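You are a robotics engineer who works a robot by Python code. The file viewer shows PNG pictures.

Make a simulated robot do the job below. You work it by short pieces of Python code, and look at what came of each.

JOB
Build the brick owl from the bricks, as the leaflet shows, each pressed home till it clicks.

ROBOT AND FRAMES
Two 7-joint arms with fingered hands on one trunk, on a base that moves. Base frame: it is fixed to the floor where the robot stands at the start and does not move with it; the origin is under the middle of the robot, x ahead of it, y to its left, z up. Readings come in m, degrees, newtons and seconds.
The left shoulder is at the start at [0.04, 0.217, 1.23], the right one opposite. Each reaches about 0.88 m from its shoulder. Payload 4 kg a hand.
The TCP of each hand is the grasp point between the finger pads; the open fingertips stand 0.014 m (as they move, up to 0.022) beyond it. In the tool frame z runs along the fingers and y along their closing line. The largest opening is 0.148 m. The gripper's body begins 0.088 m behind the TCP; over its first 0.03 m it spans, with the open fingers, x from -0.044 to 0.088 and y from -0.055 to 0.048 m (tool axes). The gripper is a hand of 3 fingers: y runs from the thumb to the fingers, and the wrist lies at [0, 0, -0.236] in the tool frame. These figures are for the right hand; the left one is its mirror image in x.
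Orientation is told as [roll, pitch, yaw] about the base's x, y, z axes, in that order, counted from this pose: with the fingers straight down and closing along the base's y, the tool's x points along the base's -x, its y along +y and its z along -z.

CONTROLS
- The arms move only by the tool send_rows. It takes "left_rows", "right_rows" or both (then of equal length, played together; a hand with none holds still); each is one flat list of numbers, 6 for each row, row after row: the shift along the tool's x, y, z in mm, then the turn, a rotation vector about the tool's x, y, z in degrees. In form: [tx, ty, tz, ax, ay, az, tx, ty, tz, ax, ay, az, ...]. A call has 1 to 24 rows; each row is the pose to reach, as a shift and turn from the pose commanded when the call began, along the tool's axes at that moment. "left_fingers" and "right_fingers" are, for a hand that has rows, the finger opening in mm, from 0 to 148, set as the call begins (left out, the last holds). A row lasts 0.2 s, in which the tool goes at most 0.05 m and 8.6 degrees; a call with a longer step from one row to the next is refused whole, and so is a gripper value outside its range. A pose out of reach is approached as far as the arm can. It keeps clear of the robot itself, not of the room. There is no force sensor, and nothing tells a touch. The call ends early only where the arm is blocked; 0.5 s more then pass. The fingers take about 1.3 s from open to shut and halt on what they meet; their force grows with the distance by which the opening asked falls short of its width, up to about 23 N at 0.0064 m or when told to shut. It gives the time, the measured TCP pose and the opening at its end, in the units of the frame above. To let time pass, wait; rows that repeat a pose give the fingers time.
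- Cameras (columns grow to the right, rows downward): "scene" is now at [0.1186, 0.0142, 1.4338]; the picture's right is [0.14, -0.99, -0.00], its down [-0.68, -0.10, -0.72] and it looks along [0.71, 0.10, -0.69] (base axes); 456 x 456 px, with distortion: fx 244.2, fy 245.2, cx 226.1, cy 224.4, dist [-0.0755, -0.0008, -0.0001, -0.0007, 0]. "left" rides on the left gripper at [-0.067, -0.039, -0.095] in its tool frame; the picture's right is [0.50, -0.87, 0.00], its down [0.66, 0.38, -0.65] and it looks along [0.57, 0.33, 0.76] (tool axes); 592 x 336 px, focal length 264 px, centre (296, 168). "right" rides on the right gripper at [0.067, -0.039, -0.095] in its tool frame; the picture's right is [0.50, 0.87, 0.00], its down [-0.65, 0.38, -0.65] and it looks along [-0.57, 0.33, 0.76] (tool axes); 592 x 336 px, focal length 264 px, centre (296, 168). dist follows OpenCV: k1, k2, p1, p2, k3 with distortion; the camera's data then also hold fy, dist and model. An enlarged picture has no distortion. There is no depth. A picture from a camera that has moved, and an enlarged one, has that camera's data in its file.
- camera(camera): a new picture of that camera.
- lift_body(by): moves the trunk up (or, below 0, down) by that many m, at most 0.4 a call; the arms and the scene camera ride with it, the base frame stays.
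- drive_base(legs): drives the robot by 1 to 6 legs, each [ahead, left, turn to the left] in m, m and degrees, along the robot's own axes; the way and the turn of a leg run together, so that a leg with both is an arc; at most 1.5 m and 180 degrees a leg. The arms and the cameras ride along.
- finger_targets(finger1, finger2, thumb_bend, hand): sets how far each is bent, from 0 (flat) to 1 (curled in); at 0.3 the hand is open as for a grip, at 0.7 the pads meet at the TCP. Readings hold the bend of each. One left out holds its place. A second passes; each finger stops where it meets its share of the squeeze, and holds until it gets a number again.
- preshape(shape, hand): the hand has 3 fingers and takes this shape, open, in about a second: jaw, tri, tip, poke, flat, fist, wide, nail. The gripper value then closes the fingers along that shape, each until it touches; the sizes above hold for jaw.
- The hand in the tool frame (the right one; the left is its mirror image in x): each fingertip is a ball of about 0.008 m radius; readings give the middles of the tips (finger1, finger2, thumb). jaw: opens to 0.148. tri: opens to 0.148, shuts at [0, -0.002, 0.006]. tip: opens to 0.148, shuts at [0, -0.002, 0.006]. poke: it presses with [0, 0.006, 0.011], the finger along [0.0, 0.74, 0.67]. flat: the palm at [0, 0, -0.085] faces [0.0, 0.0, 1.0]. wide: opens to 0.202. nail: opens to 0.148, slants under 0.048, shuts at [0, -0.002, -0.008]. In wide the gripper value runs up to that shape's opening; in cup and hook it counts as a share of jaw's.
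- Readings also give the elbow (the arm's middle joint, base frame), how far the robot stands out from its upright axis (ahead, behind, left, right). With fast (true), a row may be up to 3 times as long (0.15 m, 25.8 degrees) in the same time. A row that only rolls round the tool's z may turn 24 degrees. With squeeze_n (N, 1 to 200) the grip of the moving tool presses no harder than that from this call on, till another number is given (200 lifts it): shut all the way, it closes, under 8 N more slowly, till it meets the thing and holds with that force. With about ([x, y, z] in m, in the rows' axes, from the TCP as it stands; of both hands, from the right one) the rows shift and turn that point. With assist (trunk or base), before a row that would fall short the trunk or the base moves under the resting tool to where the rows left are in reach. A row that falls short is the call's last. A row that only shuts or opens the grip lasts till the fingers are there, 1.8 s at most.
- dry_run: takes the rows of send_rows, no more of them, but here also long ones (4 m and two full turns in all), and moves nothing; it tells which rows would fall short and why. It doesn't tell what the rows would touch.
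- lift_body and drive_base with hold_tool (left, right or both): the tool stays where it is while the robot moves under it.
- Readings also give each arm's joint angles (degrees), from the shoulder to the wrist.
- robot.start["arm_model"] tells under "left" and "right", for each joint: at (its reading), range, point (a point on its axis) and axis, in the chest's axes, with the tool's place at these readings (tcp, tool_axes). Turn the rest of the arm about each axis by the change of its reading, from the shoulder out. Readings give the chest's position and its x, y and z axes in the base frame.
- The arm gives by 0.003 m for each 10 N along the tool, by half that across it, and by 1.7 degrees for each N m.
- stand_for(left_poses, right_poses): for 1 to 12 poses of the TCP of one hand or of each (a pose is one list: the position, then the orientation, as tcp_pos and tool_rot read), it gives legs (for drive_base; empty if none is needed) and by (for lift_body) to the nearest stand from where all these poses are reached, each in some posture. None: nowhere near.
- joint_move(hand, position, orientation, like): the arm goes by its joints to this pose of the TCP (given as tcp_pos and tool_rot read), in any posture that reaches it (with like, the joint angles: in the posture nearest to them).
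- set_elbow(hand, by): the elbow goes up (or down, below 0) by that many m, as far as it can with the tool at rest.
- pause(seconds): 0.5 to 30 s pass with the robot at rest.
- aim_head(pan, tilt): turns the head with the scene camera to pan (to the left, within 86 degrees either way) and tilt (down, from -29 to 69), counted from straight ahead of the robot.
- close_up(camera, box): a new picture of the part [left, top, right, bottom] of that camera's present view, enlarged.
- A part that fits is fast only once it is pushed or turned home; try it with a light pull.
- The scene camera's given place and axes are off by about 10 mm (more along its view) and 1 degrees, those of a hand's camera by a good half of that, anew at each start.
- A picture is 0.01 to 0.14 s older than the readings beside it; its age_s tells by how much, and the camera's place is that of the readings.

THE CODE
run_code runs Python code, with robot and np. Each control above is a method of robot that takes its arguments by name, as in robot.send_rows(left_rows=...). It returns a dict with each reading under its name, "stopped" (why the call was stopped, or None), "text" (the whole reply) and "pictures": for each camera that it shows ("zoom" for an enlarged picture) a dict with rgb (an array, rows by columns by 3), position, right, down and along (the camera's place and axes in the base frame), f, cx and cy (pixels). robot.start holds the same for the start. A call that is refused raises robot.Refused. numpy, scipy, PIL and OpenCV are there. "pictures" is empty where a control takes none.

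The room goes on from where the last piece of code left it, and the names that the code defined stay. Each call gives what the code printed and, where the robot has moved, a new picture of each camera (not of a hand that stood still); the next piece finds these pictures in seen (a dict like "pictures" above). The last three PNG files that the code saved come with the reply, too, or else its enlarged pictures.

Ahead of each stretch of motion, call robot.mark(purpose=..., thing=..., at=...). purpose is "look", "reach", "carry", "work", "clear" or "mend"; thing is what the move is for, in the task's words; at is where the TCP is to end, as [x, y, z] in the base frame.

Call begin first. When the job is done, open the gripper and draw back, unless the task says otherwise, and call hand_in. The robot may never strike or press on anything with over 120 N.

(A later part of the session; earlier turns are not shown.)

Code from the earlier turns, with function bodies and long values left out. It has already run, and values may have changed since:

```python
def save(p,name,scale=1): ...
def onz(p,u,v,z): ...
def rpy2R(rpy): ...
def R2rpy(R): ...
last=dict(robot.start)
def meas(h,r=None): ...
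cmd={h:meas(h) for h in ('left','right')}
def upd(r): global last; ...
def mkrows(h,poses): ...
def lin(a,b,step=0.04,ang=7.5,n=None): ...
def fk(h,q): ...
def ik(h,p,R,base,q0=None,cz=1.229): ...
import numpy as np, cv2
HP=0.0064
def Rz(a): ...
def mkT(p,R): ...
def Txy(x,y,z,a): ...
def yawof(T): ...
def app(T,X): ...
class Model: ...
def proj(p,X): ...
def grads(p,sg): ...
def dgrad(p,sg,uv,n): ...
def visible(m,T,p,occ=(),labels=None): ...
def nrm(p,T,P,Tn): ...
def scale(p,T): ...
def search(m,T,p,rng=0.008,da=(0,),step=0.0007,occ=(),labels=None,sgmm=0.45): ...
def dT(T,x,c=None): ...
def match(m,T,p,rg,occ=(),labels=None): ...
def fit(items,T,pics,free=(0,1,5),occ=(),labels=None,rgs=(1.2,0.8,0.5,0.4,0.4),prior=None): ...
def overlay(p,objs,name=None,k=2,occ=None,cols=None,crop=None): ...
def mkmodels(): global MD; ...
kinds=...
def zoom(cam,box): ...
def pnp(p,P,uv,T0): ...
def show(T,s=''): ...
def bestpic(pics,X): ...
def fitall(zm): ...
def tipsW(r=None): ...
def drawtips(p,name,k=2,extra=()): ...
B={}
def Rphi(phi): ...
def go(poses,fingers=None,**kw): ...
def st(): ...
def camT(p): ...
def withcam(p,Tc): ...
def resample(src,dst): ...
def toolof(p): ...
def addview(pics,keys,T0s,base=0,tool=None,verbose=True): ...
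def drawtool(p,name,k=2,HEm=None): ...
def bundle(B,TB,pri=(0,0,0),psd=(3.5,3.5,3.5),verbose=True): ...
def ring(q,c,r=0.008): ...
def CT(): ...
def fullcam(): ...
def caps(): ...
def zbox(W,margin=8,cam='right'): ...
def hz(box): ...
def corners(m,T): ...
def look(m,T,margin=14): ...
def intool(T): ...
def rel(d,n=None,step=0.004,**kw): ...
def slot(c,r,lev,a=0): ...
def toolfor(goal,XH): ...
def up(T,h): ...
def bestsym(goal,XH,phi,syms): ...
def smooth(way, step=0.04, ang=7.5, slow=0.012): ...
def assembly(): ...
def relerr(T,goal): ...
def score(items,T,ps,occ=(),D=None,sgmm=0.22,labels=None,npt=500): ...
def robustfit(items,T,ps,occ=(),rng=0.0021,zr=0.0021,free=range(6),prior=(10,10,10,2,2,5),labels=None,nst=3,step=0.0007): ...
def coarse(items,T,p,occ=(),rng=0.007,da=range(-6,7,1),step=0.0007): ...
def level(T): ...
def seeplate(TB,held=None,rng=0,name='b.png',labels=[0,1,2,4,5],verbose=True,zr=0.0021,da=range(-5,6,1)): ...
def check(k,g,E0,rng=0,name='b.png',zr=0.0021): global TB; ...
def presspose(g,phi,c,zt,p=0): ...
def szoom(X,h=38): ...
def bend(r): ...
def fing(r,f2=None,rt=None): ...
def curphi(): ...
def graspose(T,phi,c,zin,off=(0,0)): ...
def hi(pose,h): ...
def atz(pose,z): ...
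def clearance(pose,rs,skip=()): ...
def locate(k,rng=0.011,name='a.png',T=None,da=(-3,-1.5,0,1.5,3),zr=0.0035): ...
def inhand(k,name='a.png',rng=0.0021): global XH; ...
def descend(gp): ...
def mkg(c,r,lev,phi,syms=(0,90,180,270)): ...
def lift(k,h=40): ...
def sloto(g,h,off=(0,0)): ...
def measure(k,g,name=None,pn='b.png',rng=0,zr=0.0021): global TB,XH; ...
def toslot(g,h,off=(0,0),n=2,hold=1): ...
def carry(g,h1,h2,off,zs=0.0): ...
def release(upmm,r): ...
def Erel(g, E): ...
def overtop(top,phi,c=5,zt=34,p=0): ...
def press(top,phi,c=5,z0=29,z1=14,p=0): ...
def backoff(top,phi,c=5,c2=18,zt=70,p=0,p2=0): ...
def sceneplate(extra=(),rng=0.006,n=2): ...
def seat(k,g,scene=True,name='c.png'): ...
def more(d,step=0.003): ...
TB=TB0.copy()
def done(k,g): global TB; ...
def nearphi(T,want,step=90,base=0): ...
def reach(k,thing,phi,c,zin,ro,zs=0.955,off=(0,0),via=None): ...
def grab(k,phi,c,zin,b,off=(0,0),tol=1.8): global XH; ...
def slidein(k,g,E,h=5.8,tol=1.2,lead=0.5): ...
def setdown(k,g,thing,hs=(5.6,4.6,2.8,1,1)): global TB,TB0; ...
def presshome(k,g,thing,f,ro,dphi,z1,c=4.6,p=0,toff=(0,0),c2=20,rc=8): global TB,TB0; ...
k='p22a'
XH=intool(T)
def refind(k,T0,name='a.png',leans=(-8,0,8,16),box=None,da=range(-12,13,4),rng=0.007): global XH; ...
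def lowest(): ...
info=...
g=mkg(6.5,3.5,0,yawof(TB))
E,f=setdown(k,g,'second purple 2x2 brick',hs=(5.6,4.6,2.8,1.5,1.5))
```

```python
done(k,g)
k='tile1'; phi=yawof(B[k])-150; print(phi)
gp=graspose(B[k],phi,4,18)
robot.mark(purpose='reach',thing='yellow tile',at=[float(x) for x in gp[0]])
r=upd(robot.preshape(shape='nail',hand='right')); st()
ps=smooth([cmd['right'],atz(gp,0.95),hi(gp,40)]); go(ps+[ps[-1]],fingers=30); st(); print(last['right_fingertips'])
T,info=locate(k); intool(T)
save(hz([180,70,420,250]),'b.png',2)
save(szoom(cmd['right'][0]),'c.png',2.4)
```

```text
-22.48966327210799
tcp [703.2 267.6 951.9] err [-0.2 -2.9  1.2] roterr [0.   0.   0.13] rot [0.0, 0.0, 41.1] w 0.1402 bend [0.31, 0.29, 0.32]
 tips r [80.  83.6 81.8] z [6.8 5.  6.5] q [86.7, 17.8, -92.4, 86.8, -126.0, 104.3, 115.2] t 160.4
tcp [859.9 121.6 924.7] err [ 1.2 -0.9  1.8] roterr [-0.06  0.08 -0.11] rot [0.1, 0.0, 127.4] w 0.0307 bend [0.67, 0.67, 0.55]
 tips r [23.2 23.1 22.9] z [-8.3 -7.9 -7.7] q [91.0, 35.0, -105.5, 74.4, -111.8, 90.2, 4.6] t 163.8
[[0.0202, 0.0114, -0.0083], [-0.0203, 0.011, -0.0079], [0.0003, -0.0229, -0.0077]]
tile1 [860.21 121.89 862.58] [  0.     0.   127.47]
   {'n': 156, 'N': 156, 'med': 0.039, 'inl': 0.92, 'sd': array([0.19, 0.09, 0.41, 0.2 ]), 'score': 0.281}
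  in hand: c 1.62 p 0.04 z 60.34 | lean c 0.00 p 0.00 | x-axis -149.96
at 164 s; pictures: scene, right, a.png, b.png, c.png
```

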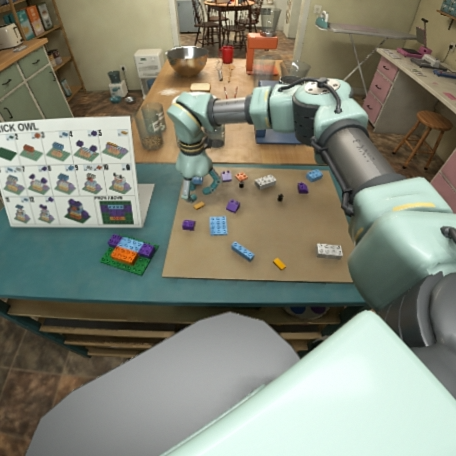

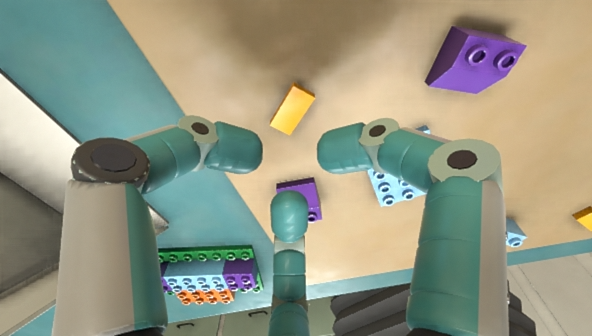

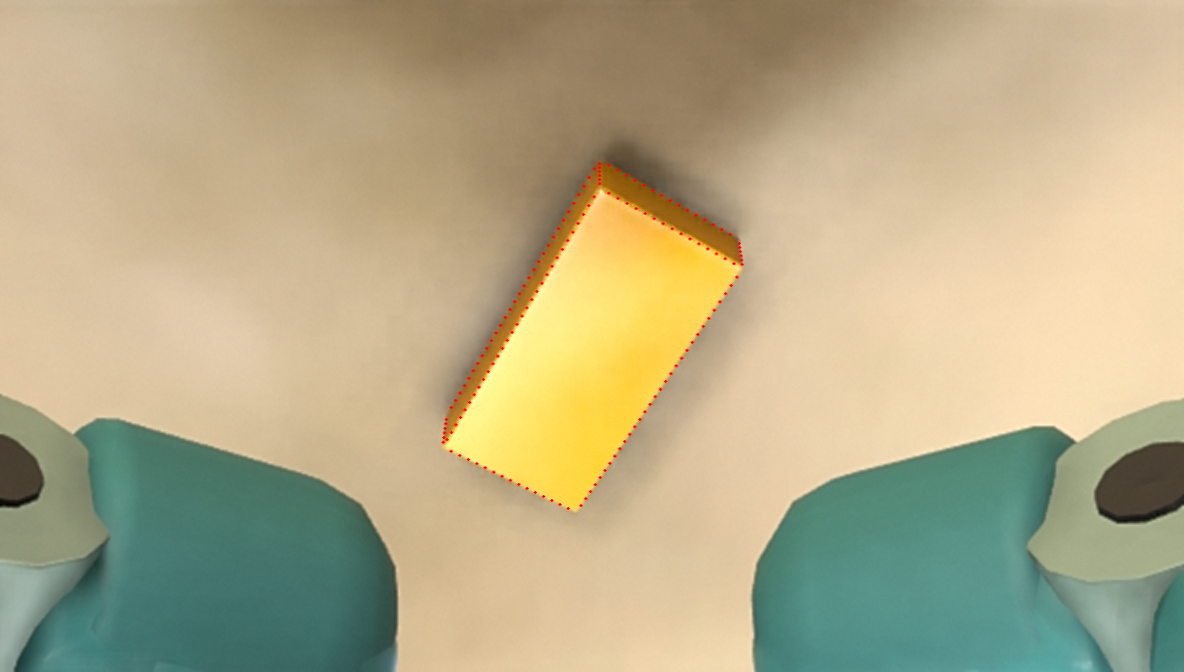

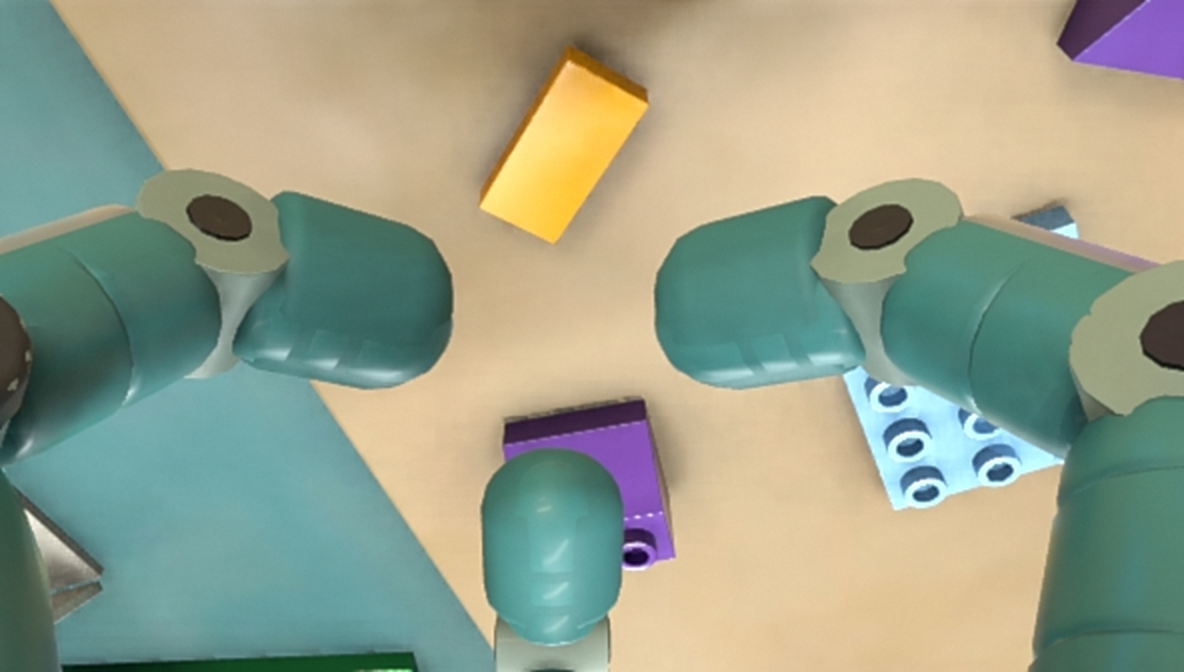

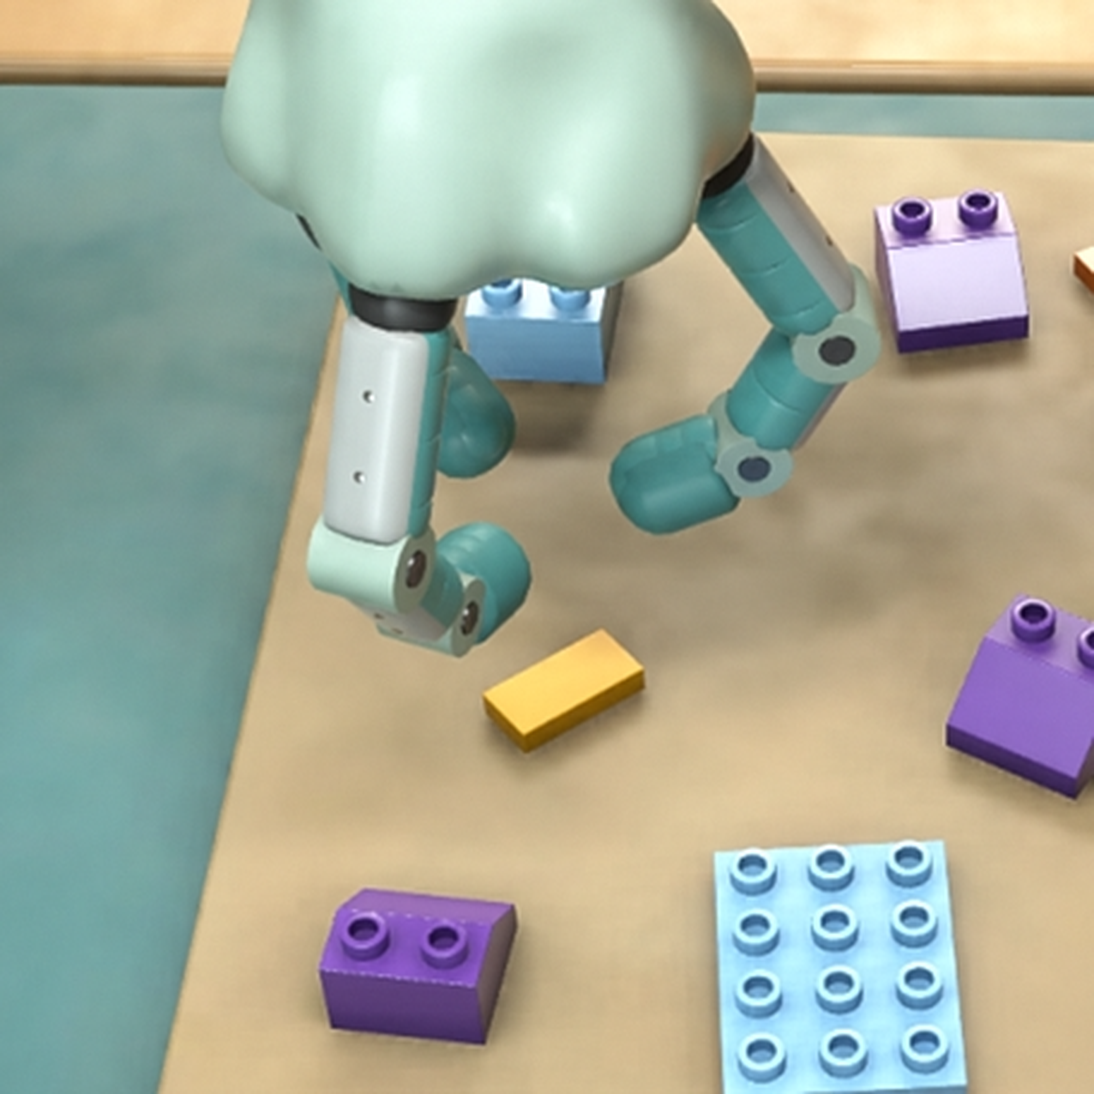

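```python
def nailpose(T,psi,zin,y=-5.1,x=0):
    R=rpy2R([0,0,psi]); return (T[:3,3]-R@np.array([x,y,zin])*1e-3,R)
def toolxyz(T):
    X=np.linalg.inv(CT())@T; print('  tool xyz',(X[:3,3]*1000).round(2)); return X
def caps():
    T=CT();o=[]
    for t in np.array(last['right_fingertips']):
        u=np.r_[t[:2],0];r=np.linalg.norm(u);u/=r; s=np.radians(np.clip(48-0.45*(r*1000-8),0,48))
        a=t+u*0.002+[0,0,-0.001]
        if t[2]<-0.003 and r<0.05: s=np.radians(80); a=t+u*0.003+[0,0,0.002]
        b=a+0.024*(u*np.sin(s)+[0,0,-np.cos(s)]); c=np.r_[b[:2],0]+u*0.012+[0,0,b[2]-0.03]
        o+=[(app(T,a),app(T,b),0.0125),(app(T,b),app(T,c),0.013),(app(T,c),app(T,u*0.04+[0,0,-0.09]),0.014)]
    return o
psi=yawof(B[k]); gp=nailpose(B[k],psi,14)
a=cmd['right']; m_=hi(gp,20); go(lin(a,m_,step=0.012)+lin(m_,gp,step=0.008)+[gp],fingers=42); st()
T0=B[k].copy(); T,info=locate(k,rng=0); X=toolxyz(T); zprev=X[2,3]*1000
for i in range(4):
    p0,R=cmd['right']; go([(p0+[0,0,-0.003],R)]*2); T,info=locate(k,rng=0,name='a.png'); X=toolxyz(T); st()
    lag=3-(zprev-X[2,3]*1000); zprev=X[2,3]*1000; print('lag',round(lag,2))
    if lag>1.0: break
save(szoom(cmd['right'][0]),'c.png',2.4)
```

```text
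tcp [856.7 118.1 878.6] err [ 0.5 -0.7  2. ] roterr [-0.06  0.08 -0.07] rot [0.1, 0.0, 127.4] w 0.0408 bend [0.63, 0.63, 0.51]
 tips r [28.8 28.8 29.6] z [-8.  -7.3 -7.6] q [85.8, 34.7, -105.3, 73.3, -113.0, 85.4, 6.5] t 165.9
tile1 [860.47 122.8  863.29] [  0.     0.   127.69]
   {'n': 152, 'N': 156, 'med': 0.044, 'inl': 0.88, 'sd': array([0.2 , 0.11, 0.31, 0.21]), 'score': 0.229}
  tool xyz [-0.56 -5.86 13.29]
tile1 [859.76 122.49 862.37] [  0.     0.   127.65]
   {'n': 150, 'N': 156, 'med': 0.041, 'inl': 0.87, 'sd': array([0.2 , 0.1 , 0.3 , 0.21]), 'score': 0.225}
  tool xyz [-0.74 -5.1  11.22]
tcp [856.3 117.3 875.9] err [ 0.1 -1.5  2.3] roterr [-0.06  0.08 -0.07] rot [0.1, 0.0, 127.4] w 0.0408 bend [0.63, 0.63, 0.51]
 tips r [28.8 28.8 29.6] z [-8.  -7.3 -7.6] q [85.6, 34.6, -105.3, 72.8, -113.0, 85.3, 6.4] t 166.4
lag 0.93
tile1 [859.88 122.16 862.48] [  0.    0.  127.6]
   {'n': 155, 'N': 156, 'med': 0.039, 'inl': 0.85, 'sd': array([0.2 , 0.1 , 0.29, 0.21]), 'score': 0.23}
  tool xyz [-0.42 -5.    8.11]
tcp [856.6 119.1 874. ] err [0.4 0.3 3.4] roterr [-0.06  0.08 -0.07] rot [0.1, 0.0, 127.4] w 0.0408 bend [0.63, 0.63, 0.51]
 tips r [28.8 28.8 29.6] z [-8.  -7.3 -7.6] q [85.2, 34.4, -105.2, 72.6, -113.0, 84.9, 6.5] t 167.0
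lag -0.11
tile1 [860.36 122.51 862.64] [  0.     0.   127.58]
   {'n': 149, 'N': 156, 'med': 0.032, 'inl': 0.85, 'sd': array([0.2 , 0.1 , 0.28, 0.21]), 'score': 0.225}
  tool xyz [-0.4  -5.59  4.94]
tcp [855.6 117.1 868.8] err [-0.6 -1.7  1.2] roterr [-0.06  0.08 -0.07] rot [0.1, 0.0, 127.4] w 0.0408 bend [0.63, 0.63, 0.51]
 tips r [28.8 28.8 29.6] z [-8.  -7.3 -7.6] q [84.9, 34.4, -105.2, 72.6, -113.1, 84.6, 6.6] t 167.9
lag -0.16
tile1 [860.71 122.67 860.78] [  0.     0.   127.53]
   {'n': 152, 'N': 156, 'med': 0.029, 'inl': 0.82, 'sd': array([0.2 , 0.1 , 0.28, 0.21]), 'score': 0.224}
  tool xyz [-0.31 -5.97  3.8 ]
tcp [855.8 117.3 867.7] err [-0.4 -1.5  3.1] roterr [ 0.    0.   -0.07] rot [0.0, 0.0, 127.4] w 0.0416 bend [0.63, 0.63, 0.51]
 tips r [28.9 29.2 29.6] z [-8.9 -8.5 -7.6] q [84.7, 34.4, -105.2, 72.4, -113.2, 84.5, 6.7] t 168.6
lag 1.86
at 169 s; pictures: scene, right, a.png, c.png
```

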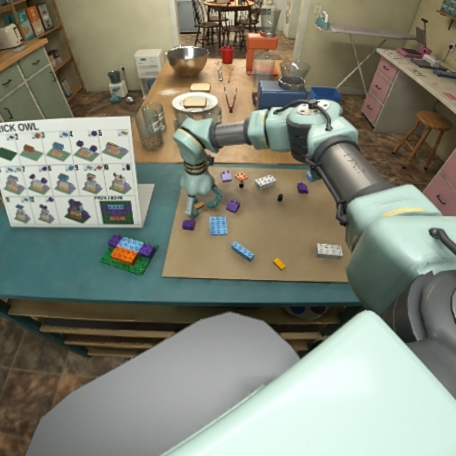

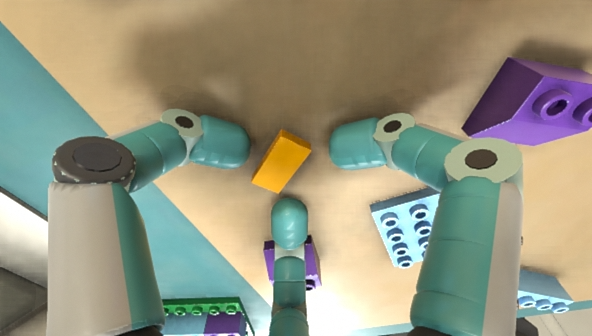

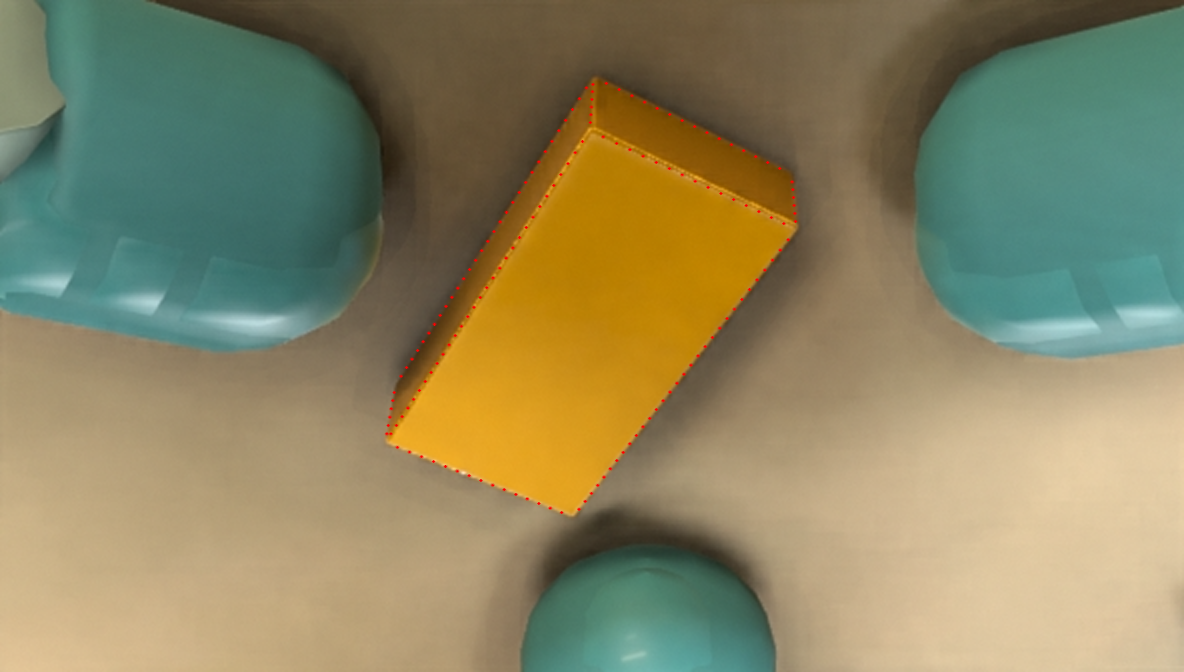

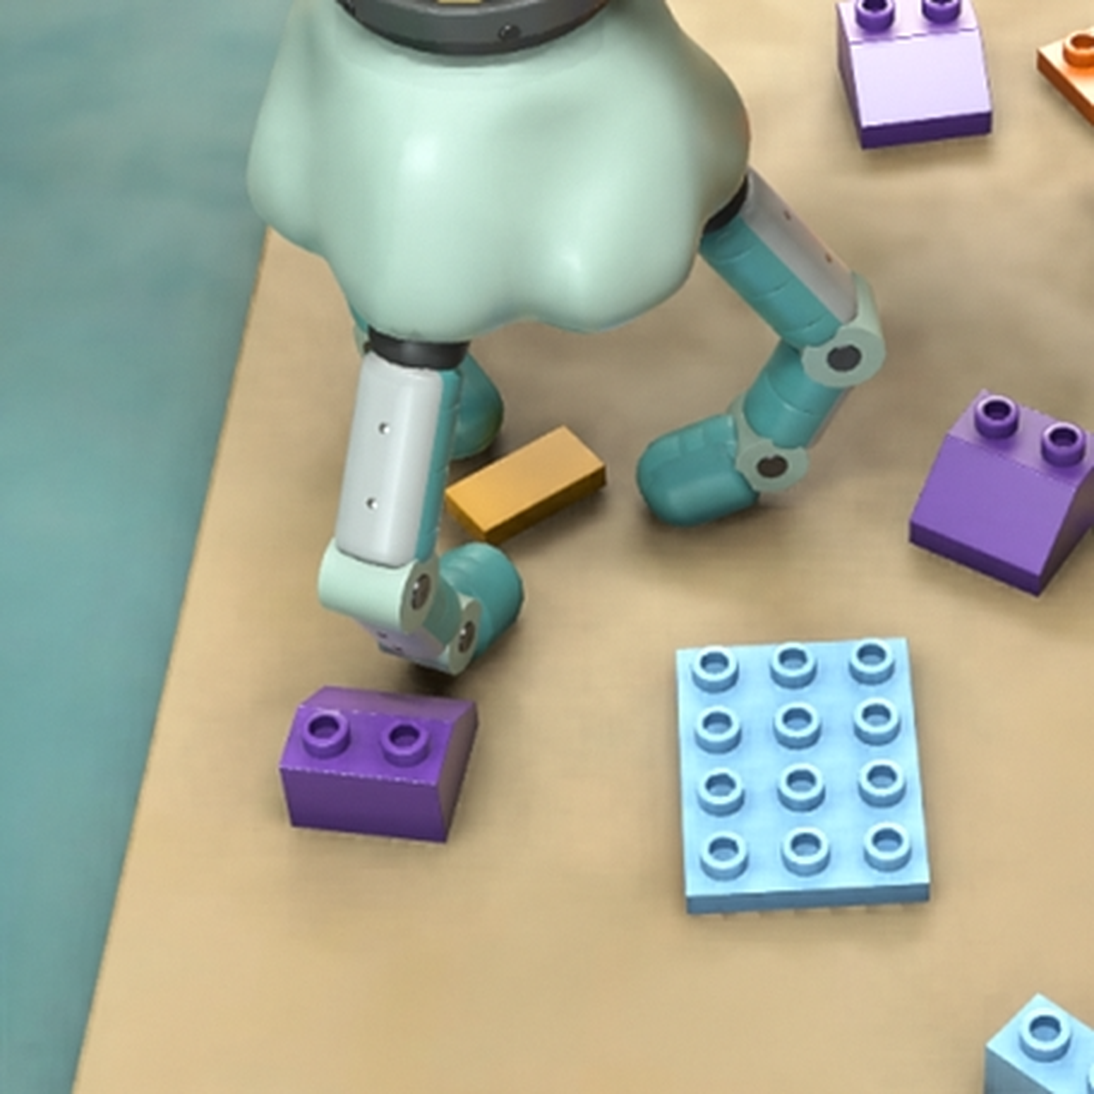

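```python
p0,R=cmd['right']; go([(p0+[0,0,0.0018],R)]*2,fingers=0,squeeze_n=6); st()
XH=np.linalg.inv(CT())@up(B[k],1.8); T,info=inhand(k,name='b.png'); toolxyz(T)
```

```text
tcp [856.  117.2 868. ] err [-0.2 -1.6  1.6] roterr [-0.06  0.08 -0.07] rot [0.1, 0.0, 127.4] w 0.0234 bend [0.7, 0.7, 0.58]
 tips r [17.9 18.3 19.3] z [-8.3 -7.8 -8.4] q [84.8, 34.5, -105.2, 72.6, -113.2, 84.5, 6.6] t 169.6
tile1 {'n': 75, 'N': 75, 'med': 0.033, 'inl': 0.93, 'sd': array([0.57, 0.26, 0.71, 0.82, 0.96, 0.46])}
  in hand: c 0.94 p -4.90 z 5.46 | lean c 2.39 p 0.19 | x-axis -151.71
  tool xyz [-1.63 -4.71  5.46]
at 170 s; pictures: scene, right, b.png
```

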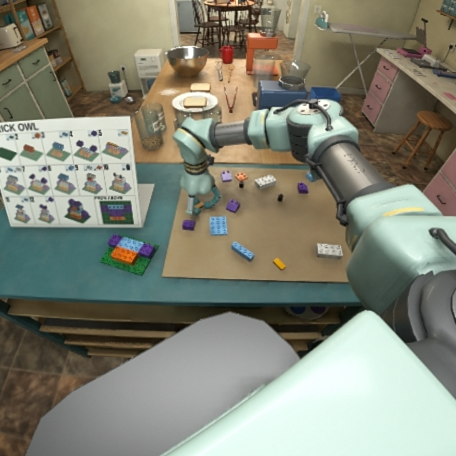

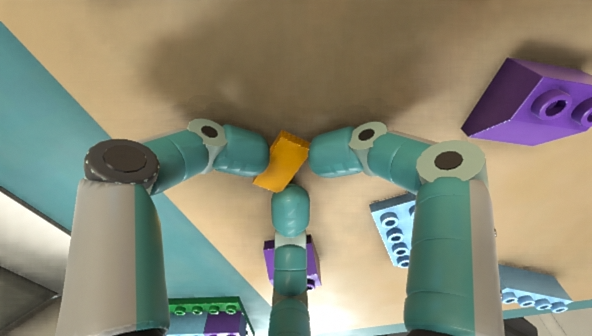

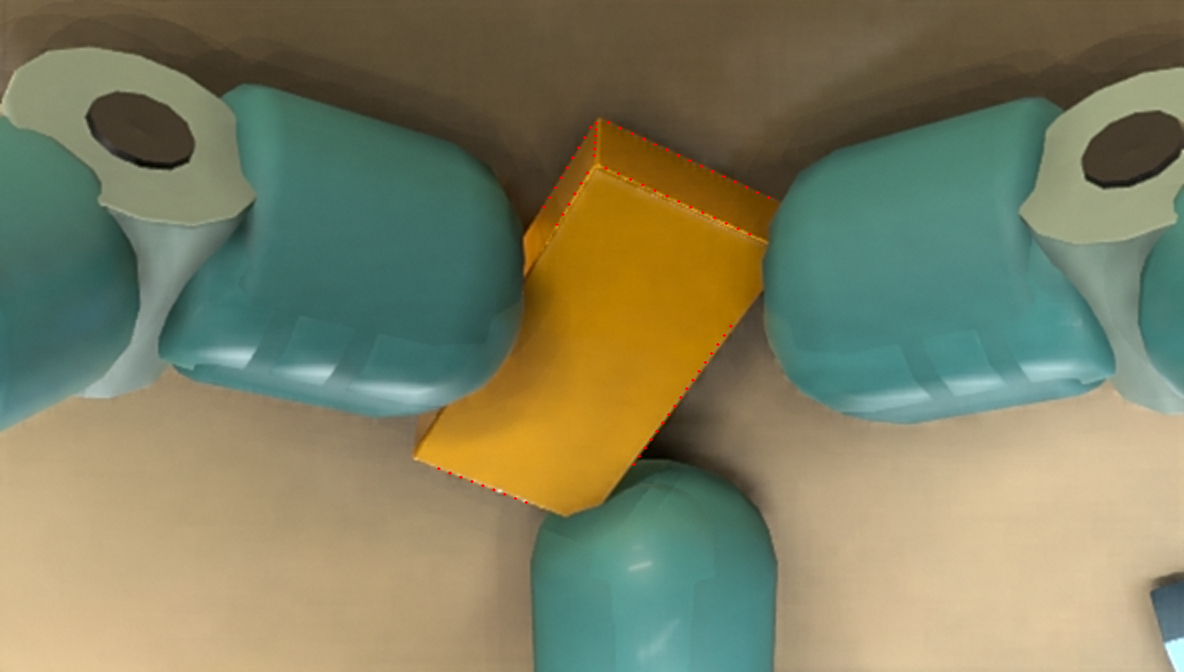

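```python
g=mkg(2.5,1,1,-79,syms=(0,180)); print(g)
robot.mark(purpose='carry',thing='yellow tile',at=[float(x) for x in toolfor(slot(*g),XH)[0]])
p0,R=cmd['right']; go([(p0+[0,0,z*1e-3],R) for z in(0,0,3,9,17,25,33)]); st()
T,info=inhand(k,name='b.png'); toolxyz(T); save(szoom(cmd['right'][0]),'c.png',2.4)
```

```text
(2.5, 1, 1, 180)
tcp [856.2 117.  901.6] err [ 0.  -1.8  2.2] roterr [-0.06  0.08 -0.07] rot [0.1, 0.0, 127.4] w 0.0101 bend [0.76, 0.74, 0.58]
 tips r [ 4.7 11.5 17.2] z [-10.2 -10.4  -8.1] q [88.4, 35.3, -105.4, 74.7, -112.6, 87.7, 6.0] t 171.5
tile1 {'n': 56, 'N': 56, 'med': 0.041, 'inl': 0.95, 'sd': array([0.67, 0.39, 0.92, 1.11, 1.24, 0.43])}
  in hand: c 1.56 p -6.65 z 5.32 | lean c 10.83 p -14.69 | x-axis -144.49
  tool xyz [-1.98 -6.54  5.32]
at 172 s; pictures: scene, right, b.png, c.png
```

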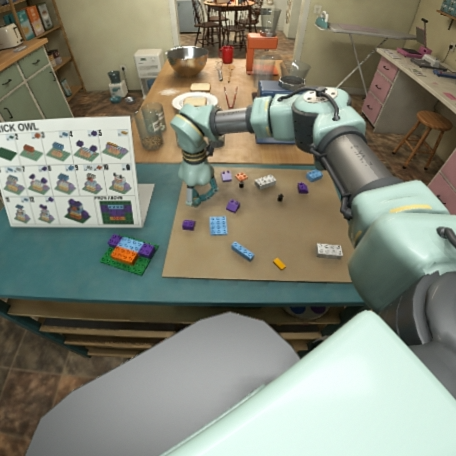

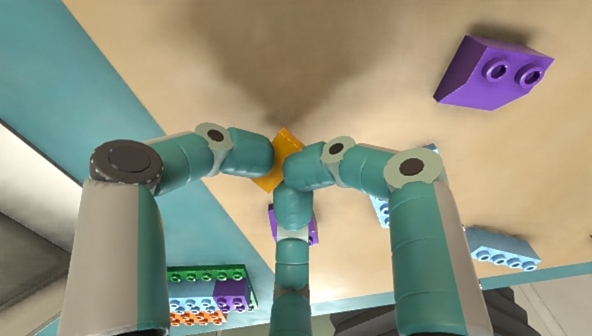

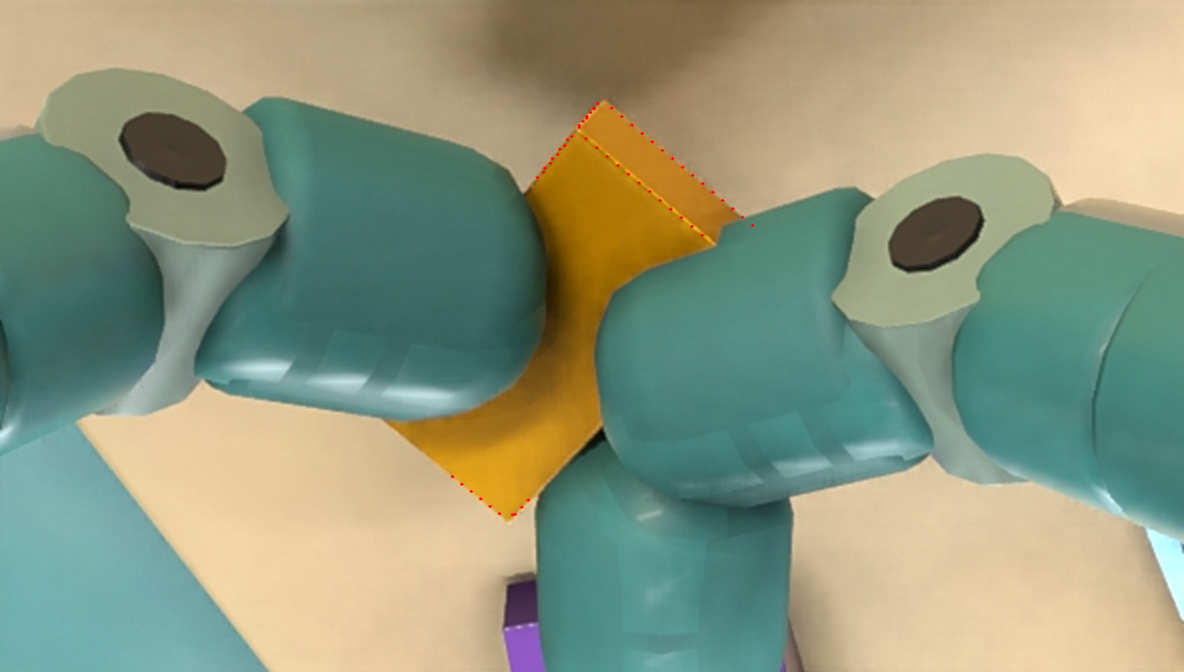

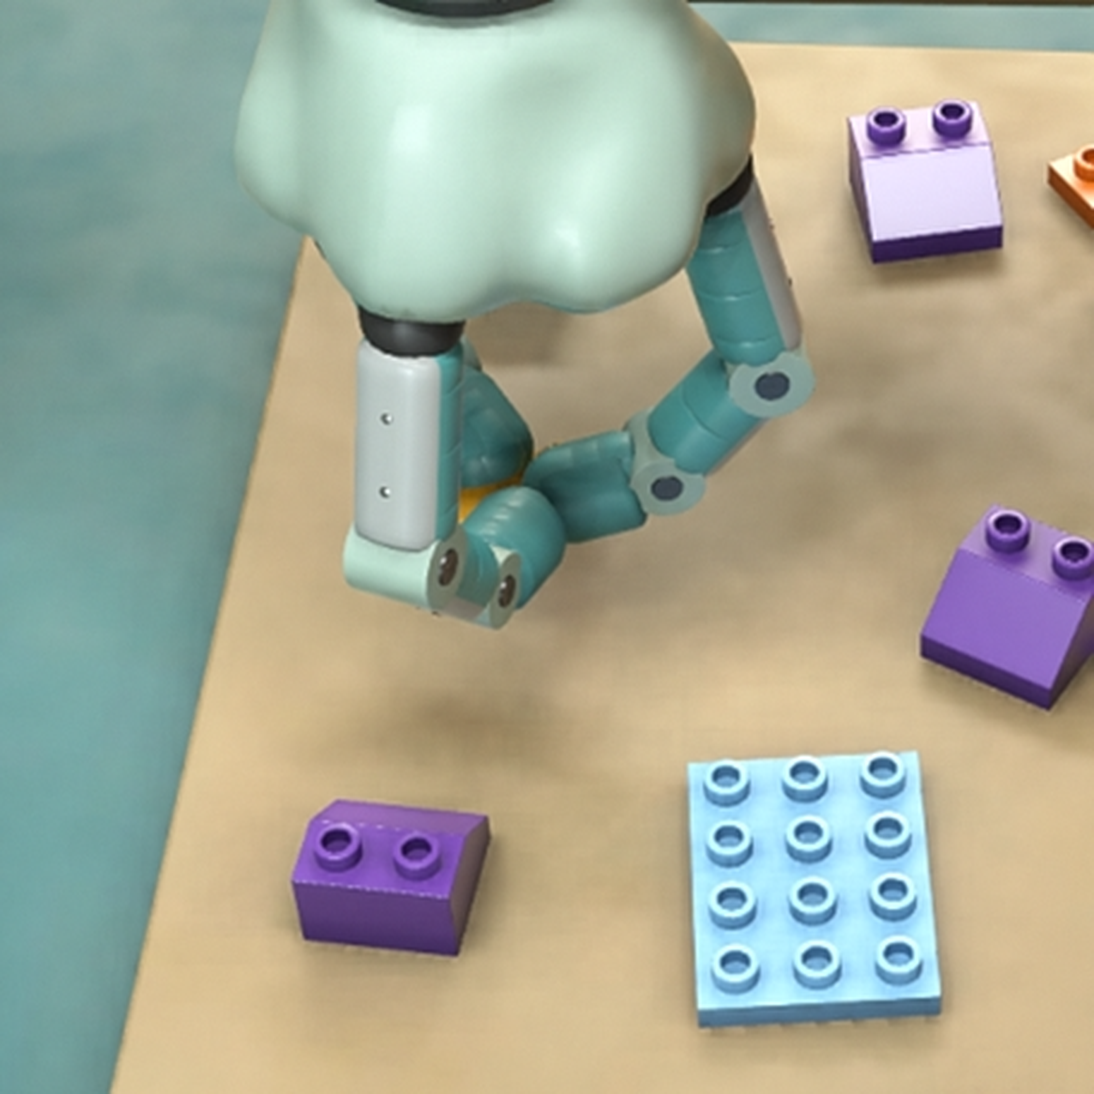

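```python
robot.mark(purpose='mend',thing='yellow tile',at=[float(x) for x in p0])
go([(p0+[0,0,z*1e-3],R) for z in(24,15,8,3.5,3.5)])
go([cmd['right']],fingers=42); st()
B[k][2,3]=0.8625; T,info=locate(k,rng=0.007,da=range(-15,16,3)); toolxyz(T); intool(T)
```

```text
tcp [856.2 118.  871.4] err [ 0.  -0.8  1.5] roterr [-0.06  0.08 -0.07] rot [0.1, 0.0, 127.4] w 0.0407 bend [0.63, 0.63, 0.51]
 tips r [29.3 28.6 29.7] z [-8.2 -8.1 -8.3] q [85.0, 34.4, -105.2, 72.6, -113.2, 84.8, 6.6] t 175.2
tile1 [863.66 119.92 863.75] [  0.     0.   125.14]
   {'n': 149, 'N': 156, 'med': 0.045, 'inl': 0.86, 'sd': array([0.19, 0.1 , 0.28, 0.22]), 'score': 0.236}
  tool xyz [ 3.67 -6.64  6.13]
  in hand: c 6.49 p -3.92 z 6.13 | lean c 0.00 p 0.00 | x-axis -147.66
at 175 s; pictures: scene, right, a.png
```

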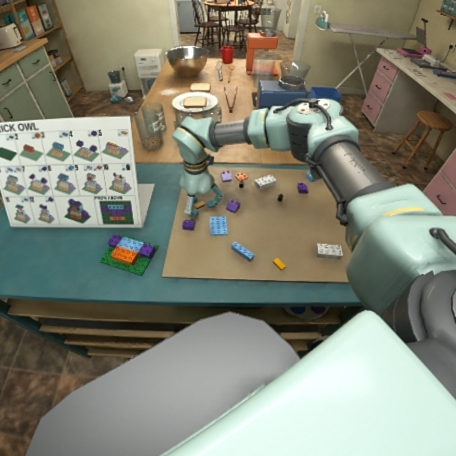

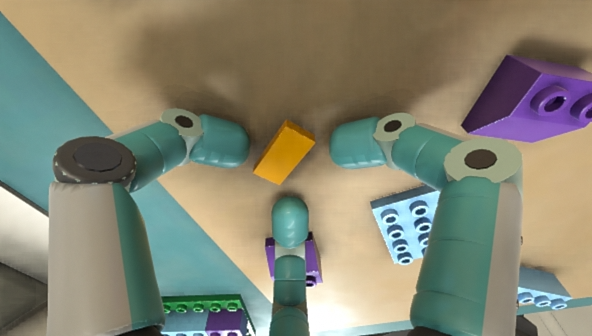

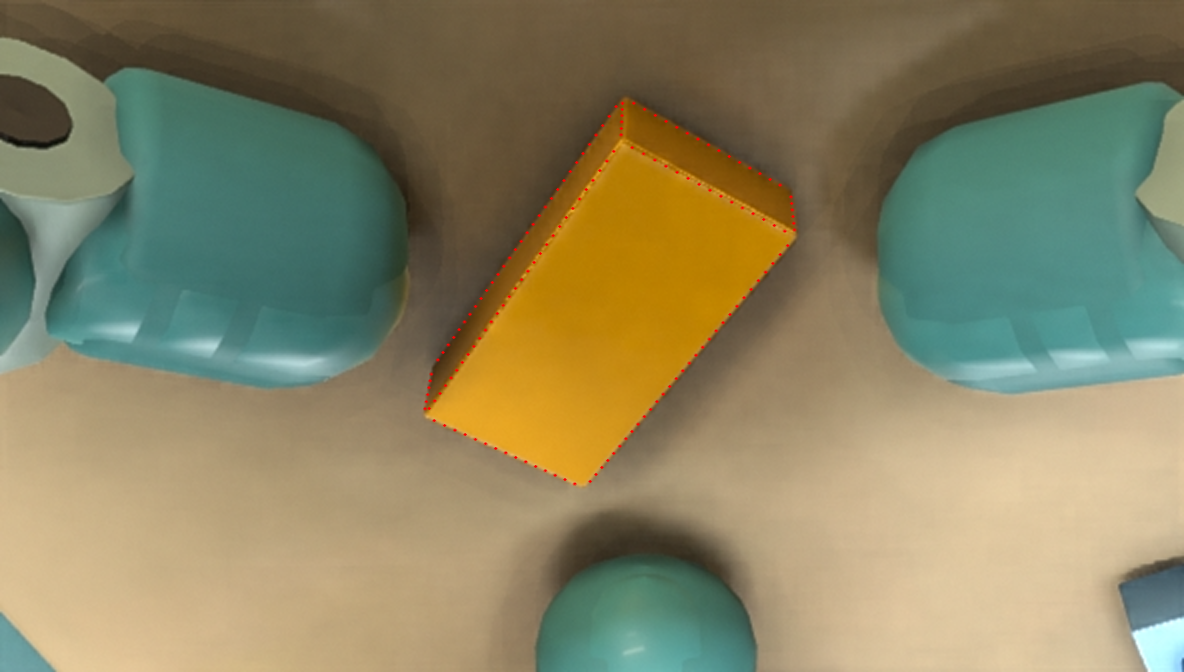

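```python
gp=nailpose(B[k],yawof(B[k]),4.2,y=-4.7,x=0); go([hi(gp,1.2),gp,gp]); T,info=locate(k,rng=0,name=None); toolxyz(T)
go([cmd['right']],fingers=19); st()
XH=np.linalg.inv(CT())@B[k]; T,info=inhand(k,name='a.png'); toolxyz(T)
p0,R=cmd['right']; go([(p0+[0,0,z*1e-3],R) for z in(1,4,10,17,17)]); st()
T,info=inhand(k,name='b.png'); toolxyz(T)
```

```text
tile1 [863.71 120.09 862.28] [  0.     0.   124.72]
   {'n': 156, 'N': 156, 'med': 0.036, 'inl': 0.87, 'sd': array([0.19, 0.11, 0.28, 0.21]), 'score': 0.233}
  tool xyz [-0.11 -4.83  5.67]
tcp [859.3 115.5 872. ] err [-0.5 -1.7  4. ] roterr [-0.06  0.08  0.06] rot [0.1, 0.0, 125.2] w 0.0199 bend [0.72, 0.72, 0.57]
 tips r [15.2 13.7 19. ] z [ -9.2 -10.3  -9.4] q [84.9, 34.3, -105.0, 71.6, -113.1, 85.0, 7.6] t 177.6
tile1 {'n': 84, 'N': 86, 'med': 0.068, 'inl': 0.79, 'sd': array([0.5 , 0.25, 0.65, 0.86, 0.97, 0.5 ])}
  in hand: c 2.06 p -5.08 z 7.18 | lean c 2.44 p -0.27 | x-axis -150.41
  tool xyz [-0.76 -5.42  7.18]
tcp [857.7 116.7 885.6] err [-2.1 -0.5  0.6] roterr [-0.12  0.16  0.06] rot [0.2, 0.0, 125.2] w 0.0186 bend [0.72, 0.72, 0.57]
 tips r [15.2 14.  19. ] z [ -9.7 -10.3  -8.2] q [86.7, 34.9, -105.1, 73.1, -112.9, 86.6, 7.6] t 179.3
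tile1 {'n': 74, 'N': 78, 'med': 0.07, 'inl': 0.79, 'sd': array([0.67, 0.36, 0.91, 1.04, 1.16, 0.47])}
  in hand: c 5.84 p -4.87 z 3.80 | lean c -1.61 p -5.39 | x-axis -149.90
  tool xyz [ 2.62 -7.14  3.8 ]
at 179 s; pictures: scene, right, a.png, b.png
```

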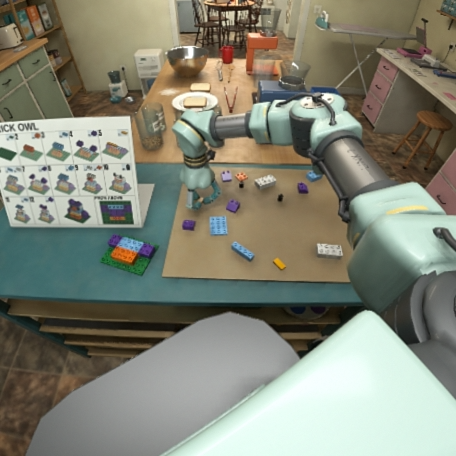

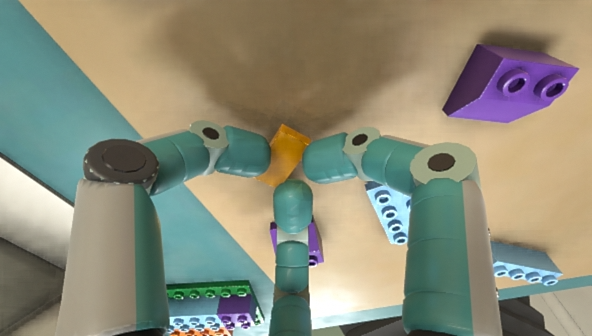

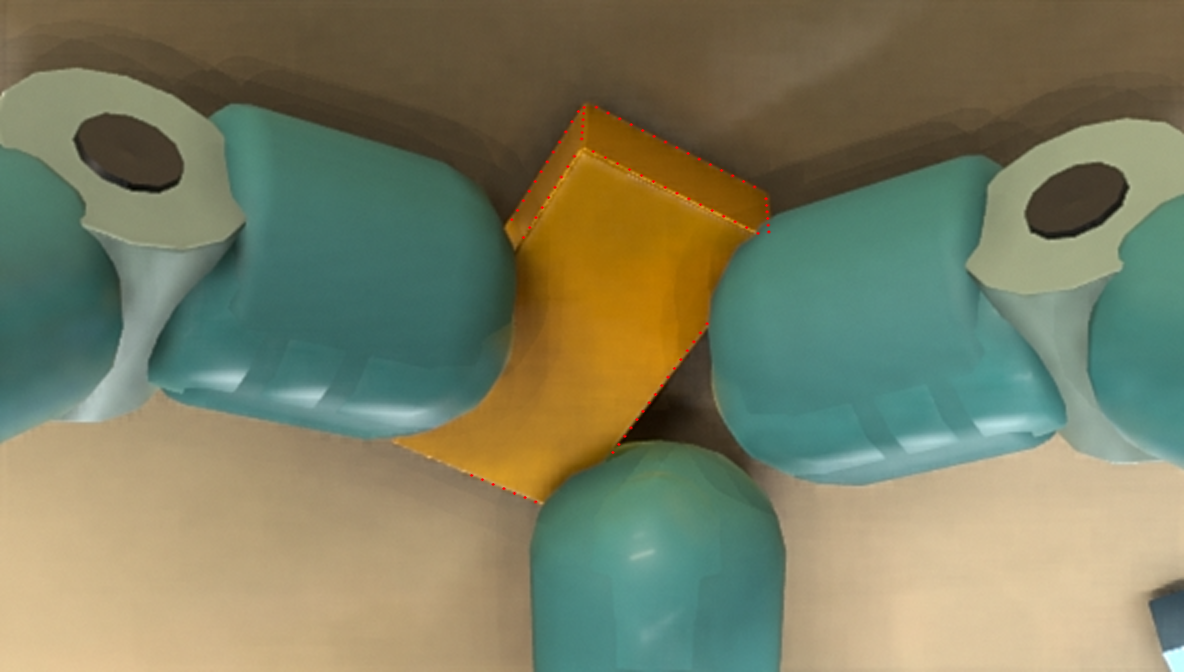

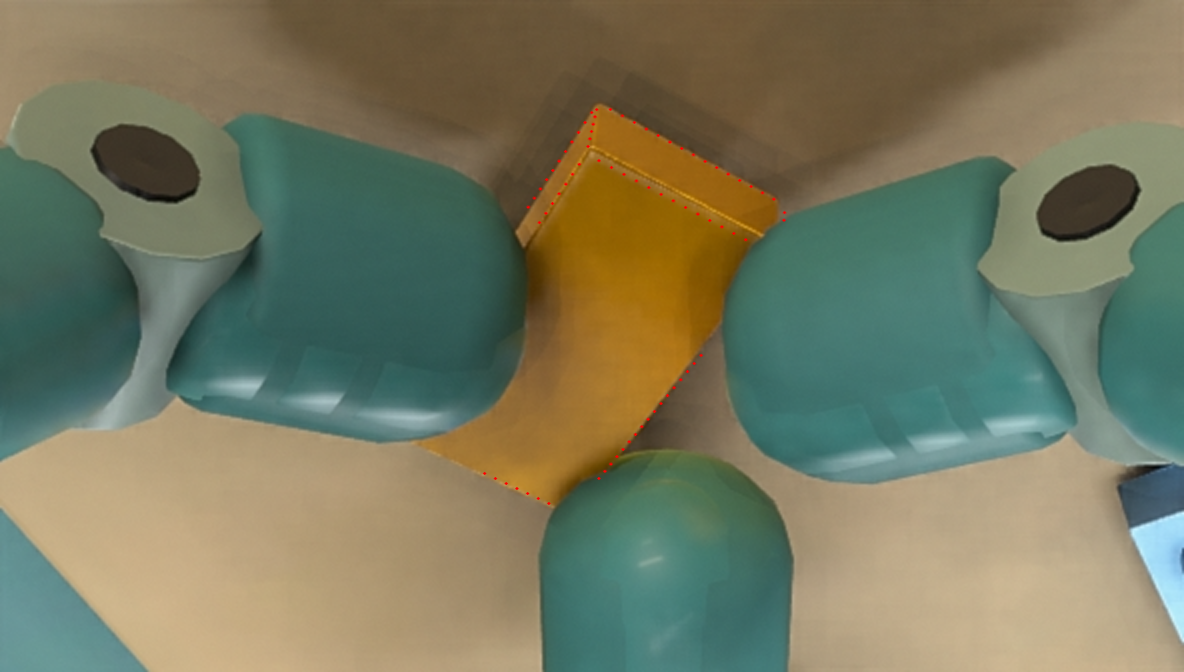

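```python
src16=r'''
def fingermask(p,grow=4):
    I=cv2.GaussianBlur(np.asarray(p['rgb']),(0,0),1.2); H=cv2.cvtColor(I,cv2.COLOR_RGB2HSV)
    m=((H[...,0]>55)&(H[...,0]<100)&(H[...,1]>50)).astype(np.uint8)
    m=cv2.morphologyEx(m,cv2.MORPH_OPEN,np.ones((3,3),np.uint8))
    return cv2.dilate(m,np.ones((2*grow+1,2*grow+1),np.uint8))==0
def tilehand(k,name='a.png',lean=1.5,z0s=(-1.5,0,1.5)):
    global XH
    m=MD[kinds[k]]; T=CT()@XH; ps=[]
    for d in (0,0.3):
        b=zbox(corners(m,T),10); p=hz([b[0]+d,b[1]+d,b[2]+d,b[3]+d]); p['caps']=[]; p['mask']=fingermask(p); ps.append(p)
    C=ps[0]['position']; d=(T[:3,3]-C)/np.linalg.norm(T[:3,3]-C); best=None
    for z0 in z0s:
        T1=T.copy(); T1[:3,3]+=d*z0*1e-3
        T1,info=fit(m,T1,ps,free=range(6),rgs=(0.9,0.6,0.45,0.35,0.3),prior=(10,10,10,lean,lean,5)); s=score([(m,np.eye(4))],T1,ps,sgmm=0.12)[0]
        if best is None or s>best[0]: best=(s,T1,info)
    print(k,round(best[0],3),best[2]); XH=intool(best[1]); toolxyz(best[1])
    if name: overlay(ps[0],[(m,best[1])],name,k=2)
    return best[1],best[2]
'''
exec(src16)
XH=mkT(np.array([-0.5,-5.5,7.0])*1e-3,(np.linalg.inv(CT())@B[k])[:3,:3])
T,info=tilehand(k)
```

```text
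tile1 0.224 {'n': 159, 'N': 176, 'med': 0.057, 'inl': 0.69, 'sd': array([0.42, 0.23, 0.58, 0.64, 0.63, 0.35])}
  in hand: c 3.25 p -5.27 z 7.04 | lean c -1.73 p 0.65 | x-axis -150.18
  tool xyz [ 0.18 -6.19  7.04]
at 179 s; pictures: a.png
```

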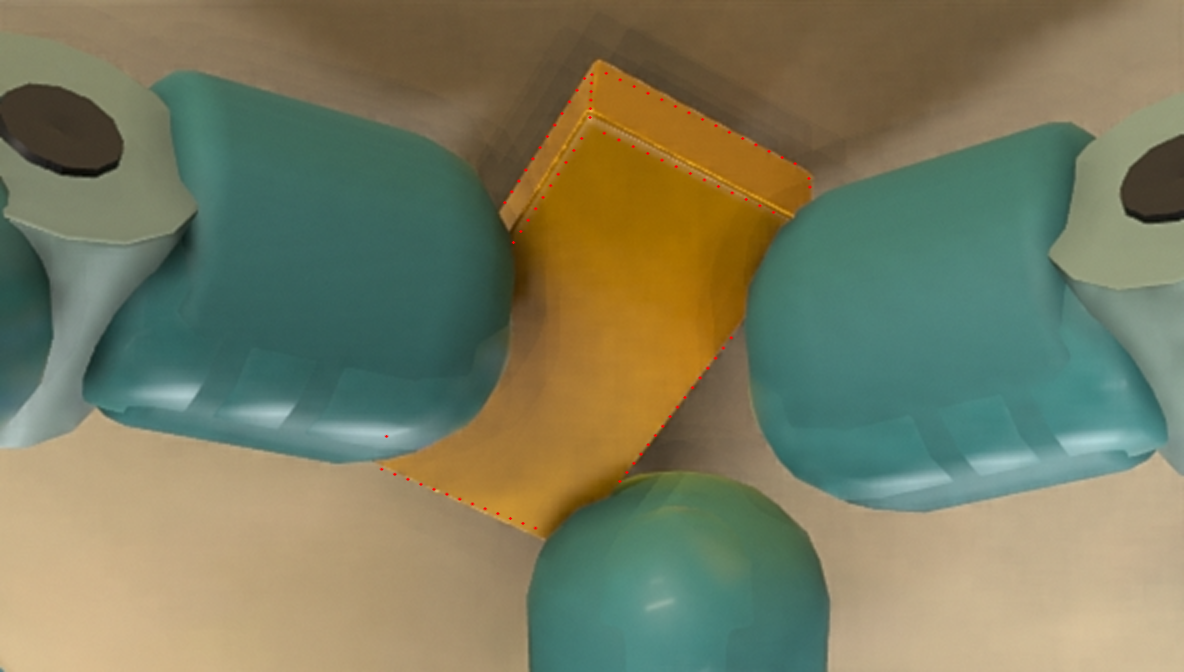

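```python
def mktile(bv=0.0005):
    m=Model('tile',2,1,HP); a,b,h=m.a,m.b,m.h; P=[];Tn=[];Lb=[]
    def seg(p,q,l,d=0.0006):
        p=np.array(p,float);q=np.array(q,float);L_=np.linalg.norm(q-p);n=max(2,int(L_/d))
        for t in np.linspace(0,1,n+2)[1:-1]: P.append(p+(q-p)*t);Tn.append((q-p)/L_);Lb.append(l)
    c=[(-1,-1),(1,-1),(1,1),(-1,1)]
    for i in range(4):
        (x0,y0),(x1,y1)=c[i],c[(i+1)%4]
        seg((x0*a,y0*b,0),(x1*a,y1*b,0),1); seg((x0*a,y0*b,0),(x0*a,y0*b,h-bv),2)
        seg((x0*a,y0*b,h-bv),(x1*a,y1*b,h-bv),0); seg((x0*(a-bv),y0*(b-bv),h),(x1*(a-bv),y1*(b-bv),h),0)
    s=np.sqrt(.5)
    for n,e in [((1,0),a),((-1,0),a),((0,1),b),((0,-1),b)]: m.planes.append(((n[0]*s,n[1]*s,s),(e+h-bv)*s))
    m.P=np.array(P);m.T=np.array(Tn);m.L=np.array(Lb)
    hid=m.hides; m.hides=lambda C,X,e=0.3e-4: hid(C,X,e)
    return m
X0=XH.copy()
for bv in (0.0003,0.0004,0.0005,0.0006):
    MD['tile']=mktile(bv); XH=mkT(np.array([-0.5,-5.7,7.0])*1e-3,(np.linalg.inv(CT())@B[k])[:3,:3]); print(bv); T,info=tilehand(k,name='a%d.png'%(bv*1e4))
```

```text
0.0003
tile1 0.239 {'n': 467, 'N': 471, 'med': 0.057, 'inl': 0.86, 'sd': array([0.28, 0.15, 0.37, 0.37, 0.39, 0.22])}
  in hand: c 4.34 p -5.06 z 5.44 | lean c -0.27 p -1.40 | x-axis -149.94
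  tool xyz [ 1.23 -6.55  5.44]
0.0004
tile1 0.235 {'n': 456, 'N': 465, 'med': 0.061, 'inl': 0.86, 'sd': array([0.28, 0.15, 0.37, 0.37, 0.4 , 0.23])}
  in hand: c 4.63 p -5.00 z 4.99 | lean c 0.03 p -2.06 | x-axis -150.04
  tool xyz [ 1.51 -6.65  4.99]
0.0005
tile1 0.234 {'n': 453, 'N': 459, 'med': 0.058, 'inl': 0.8, 'sd': array([0.26, 0.14, 0.35, 0.37, 0.41, 0.23])}
  in hand: c 4.68 p -4.97 z 4.85 | lean c 0.71 p -2.47 | x-axis -150.10
  tool xyz [ 1.57 -6.64  4.85]
0.0006
tile1 0.23 {'n': 434, 'N': 467, 'med': 0.036, 'inl': 0.87, 'sd': array([0.25, 0.14, 0.34, 0.34, 0.4 , 0.21])}
  in hand: c 4.29 p -5.02 z 5.29 | lean c 1.60 p -2.28 | x-axis -150.07
  tool xyz [ 1.2  -6.49  5.29]
at 179 s; pictures: a2.png, a4.png, a5.png
```

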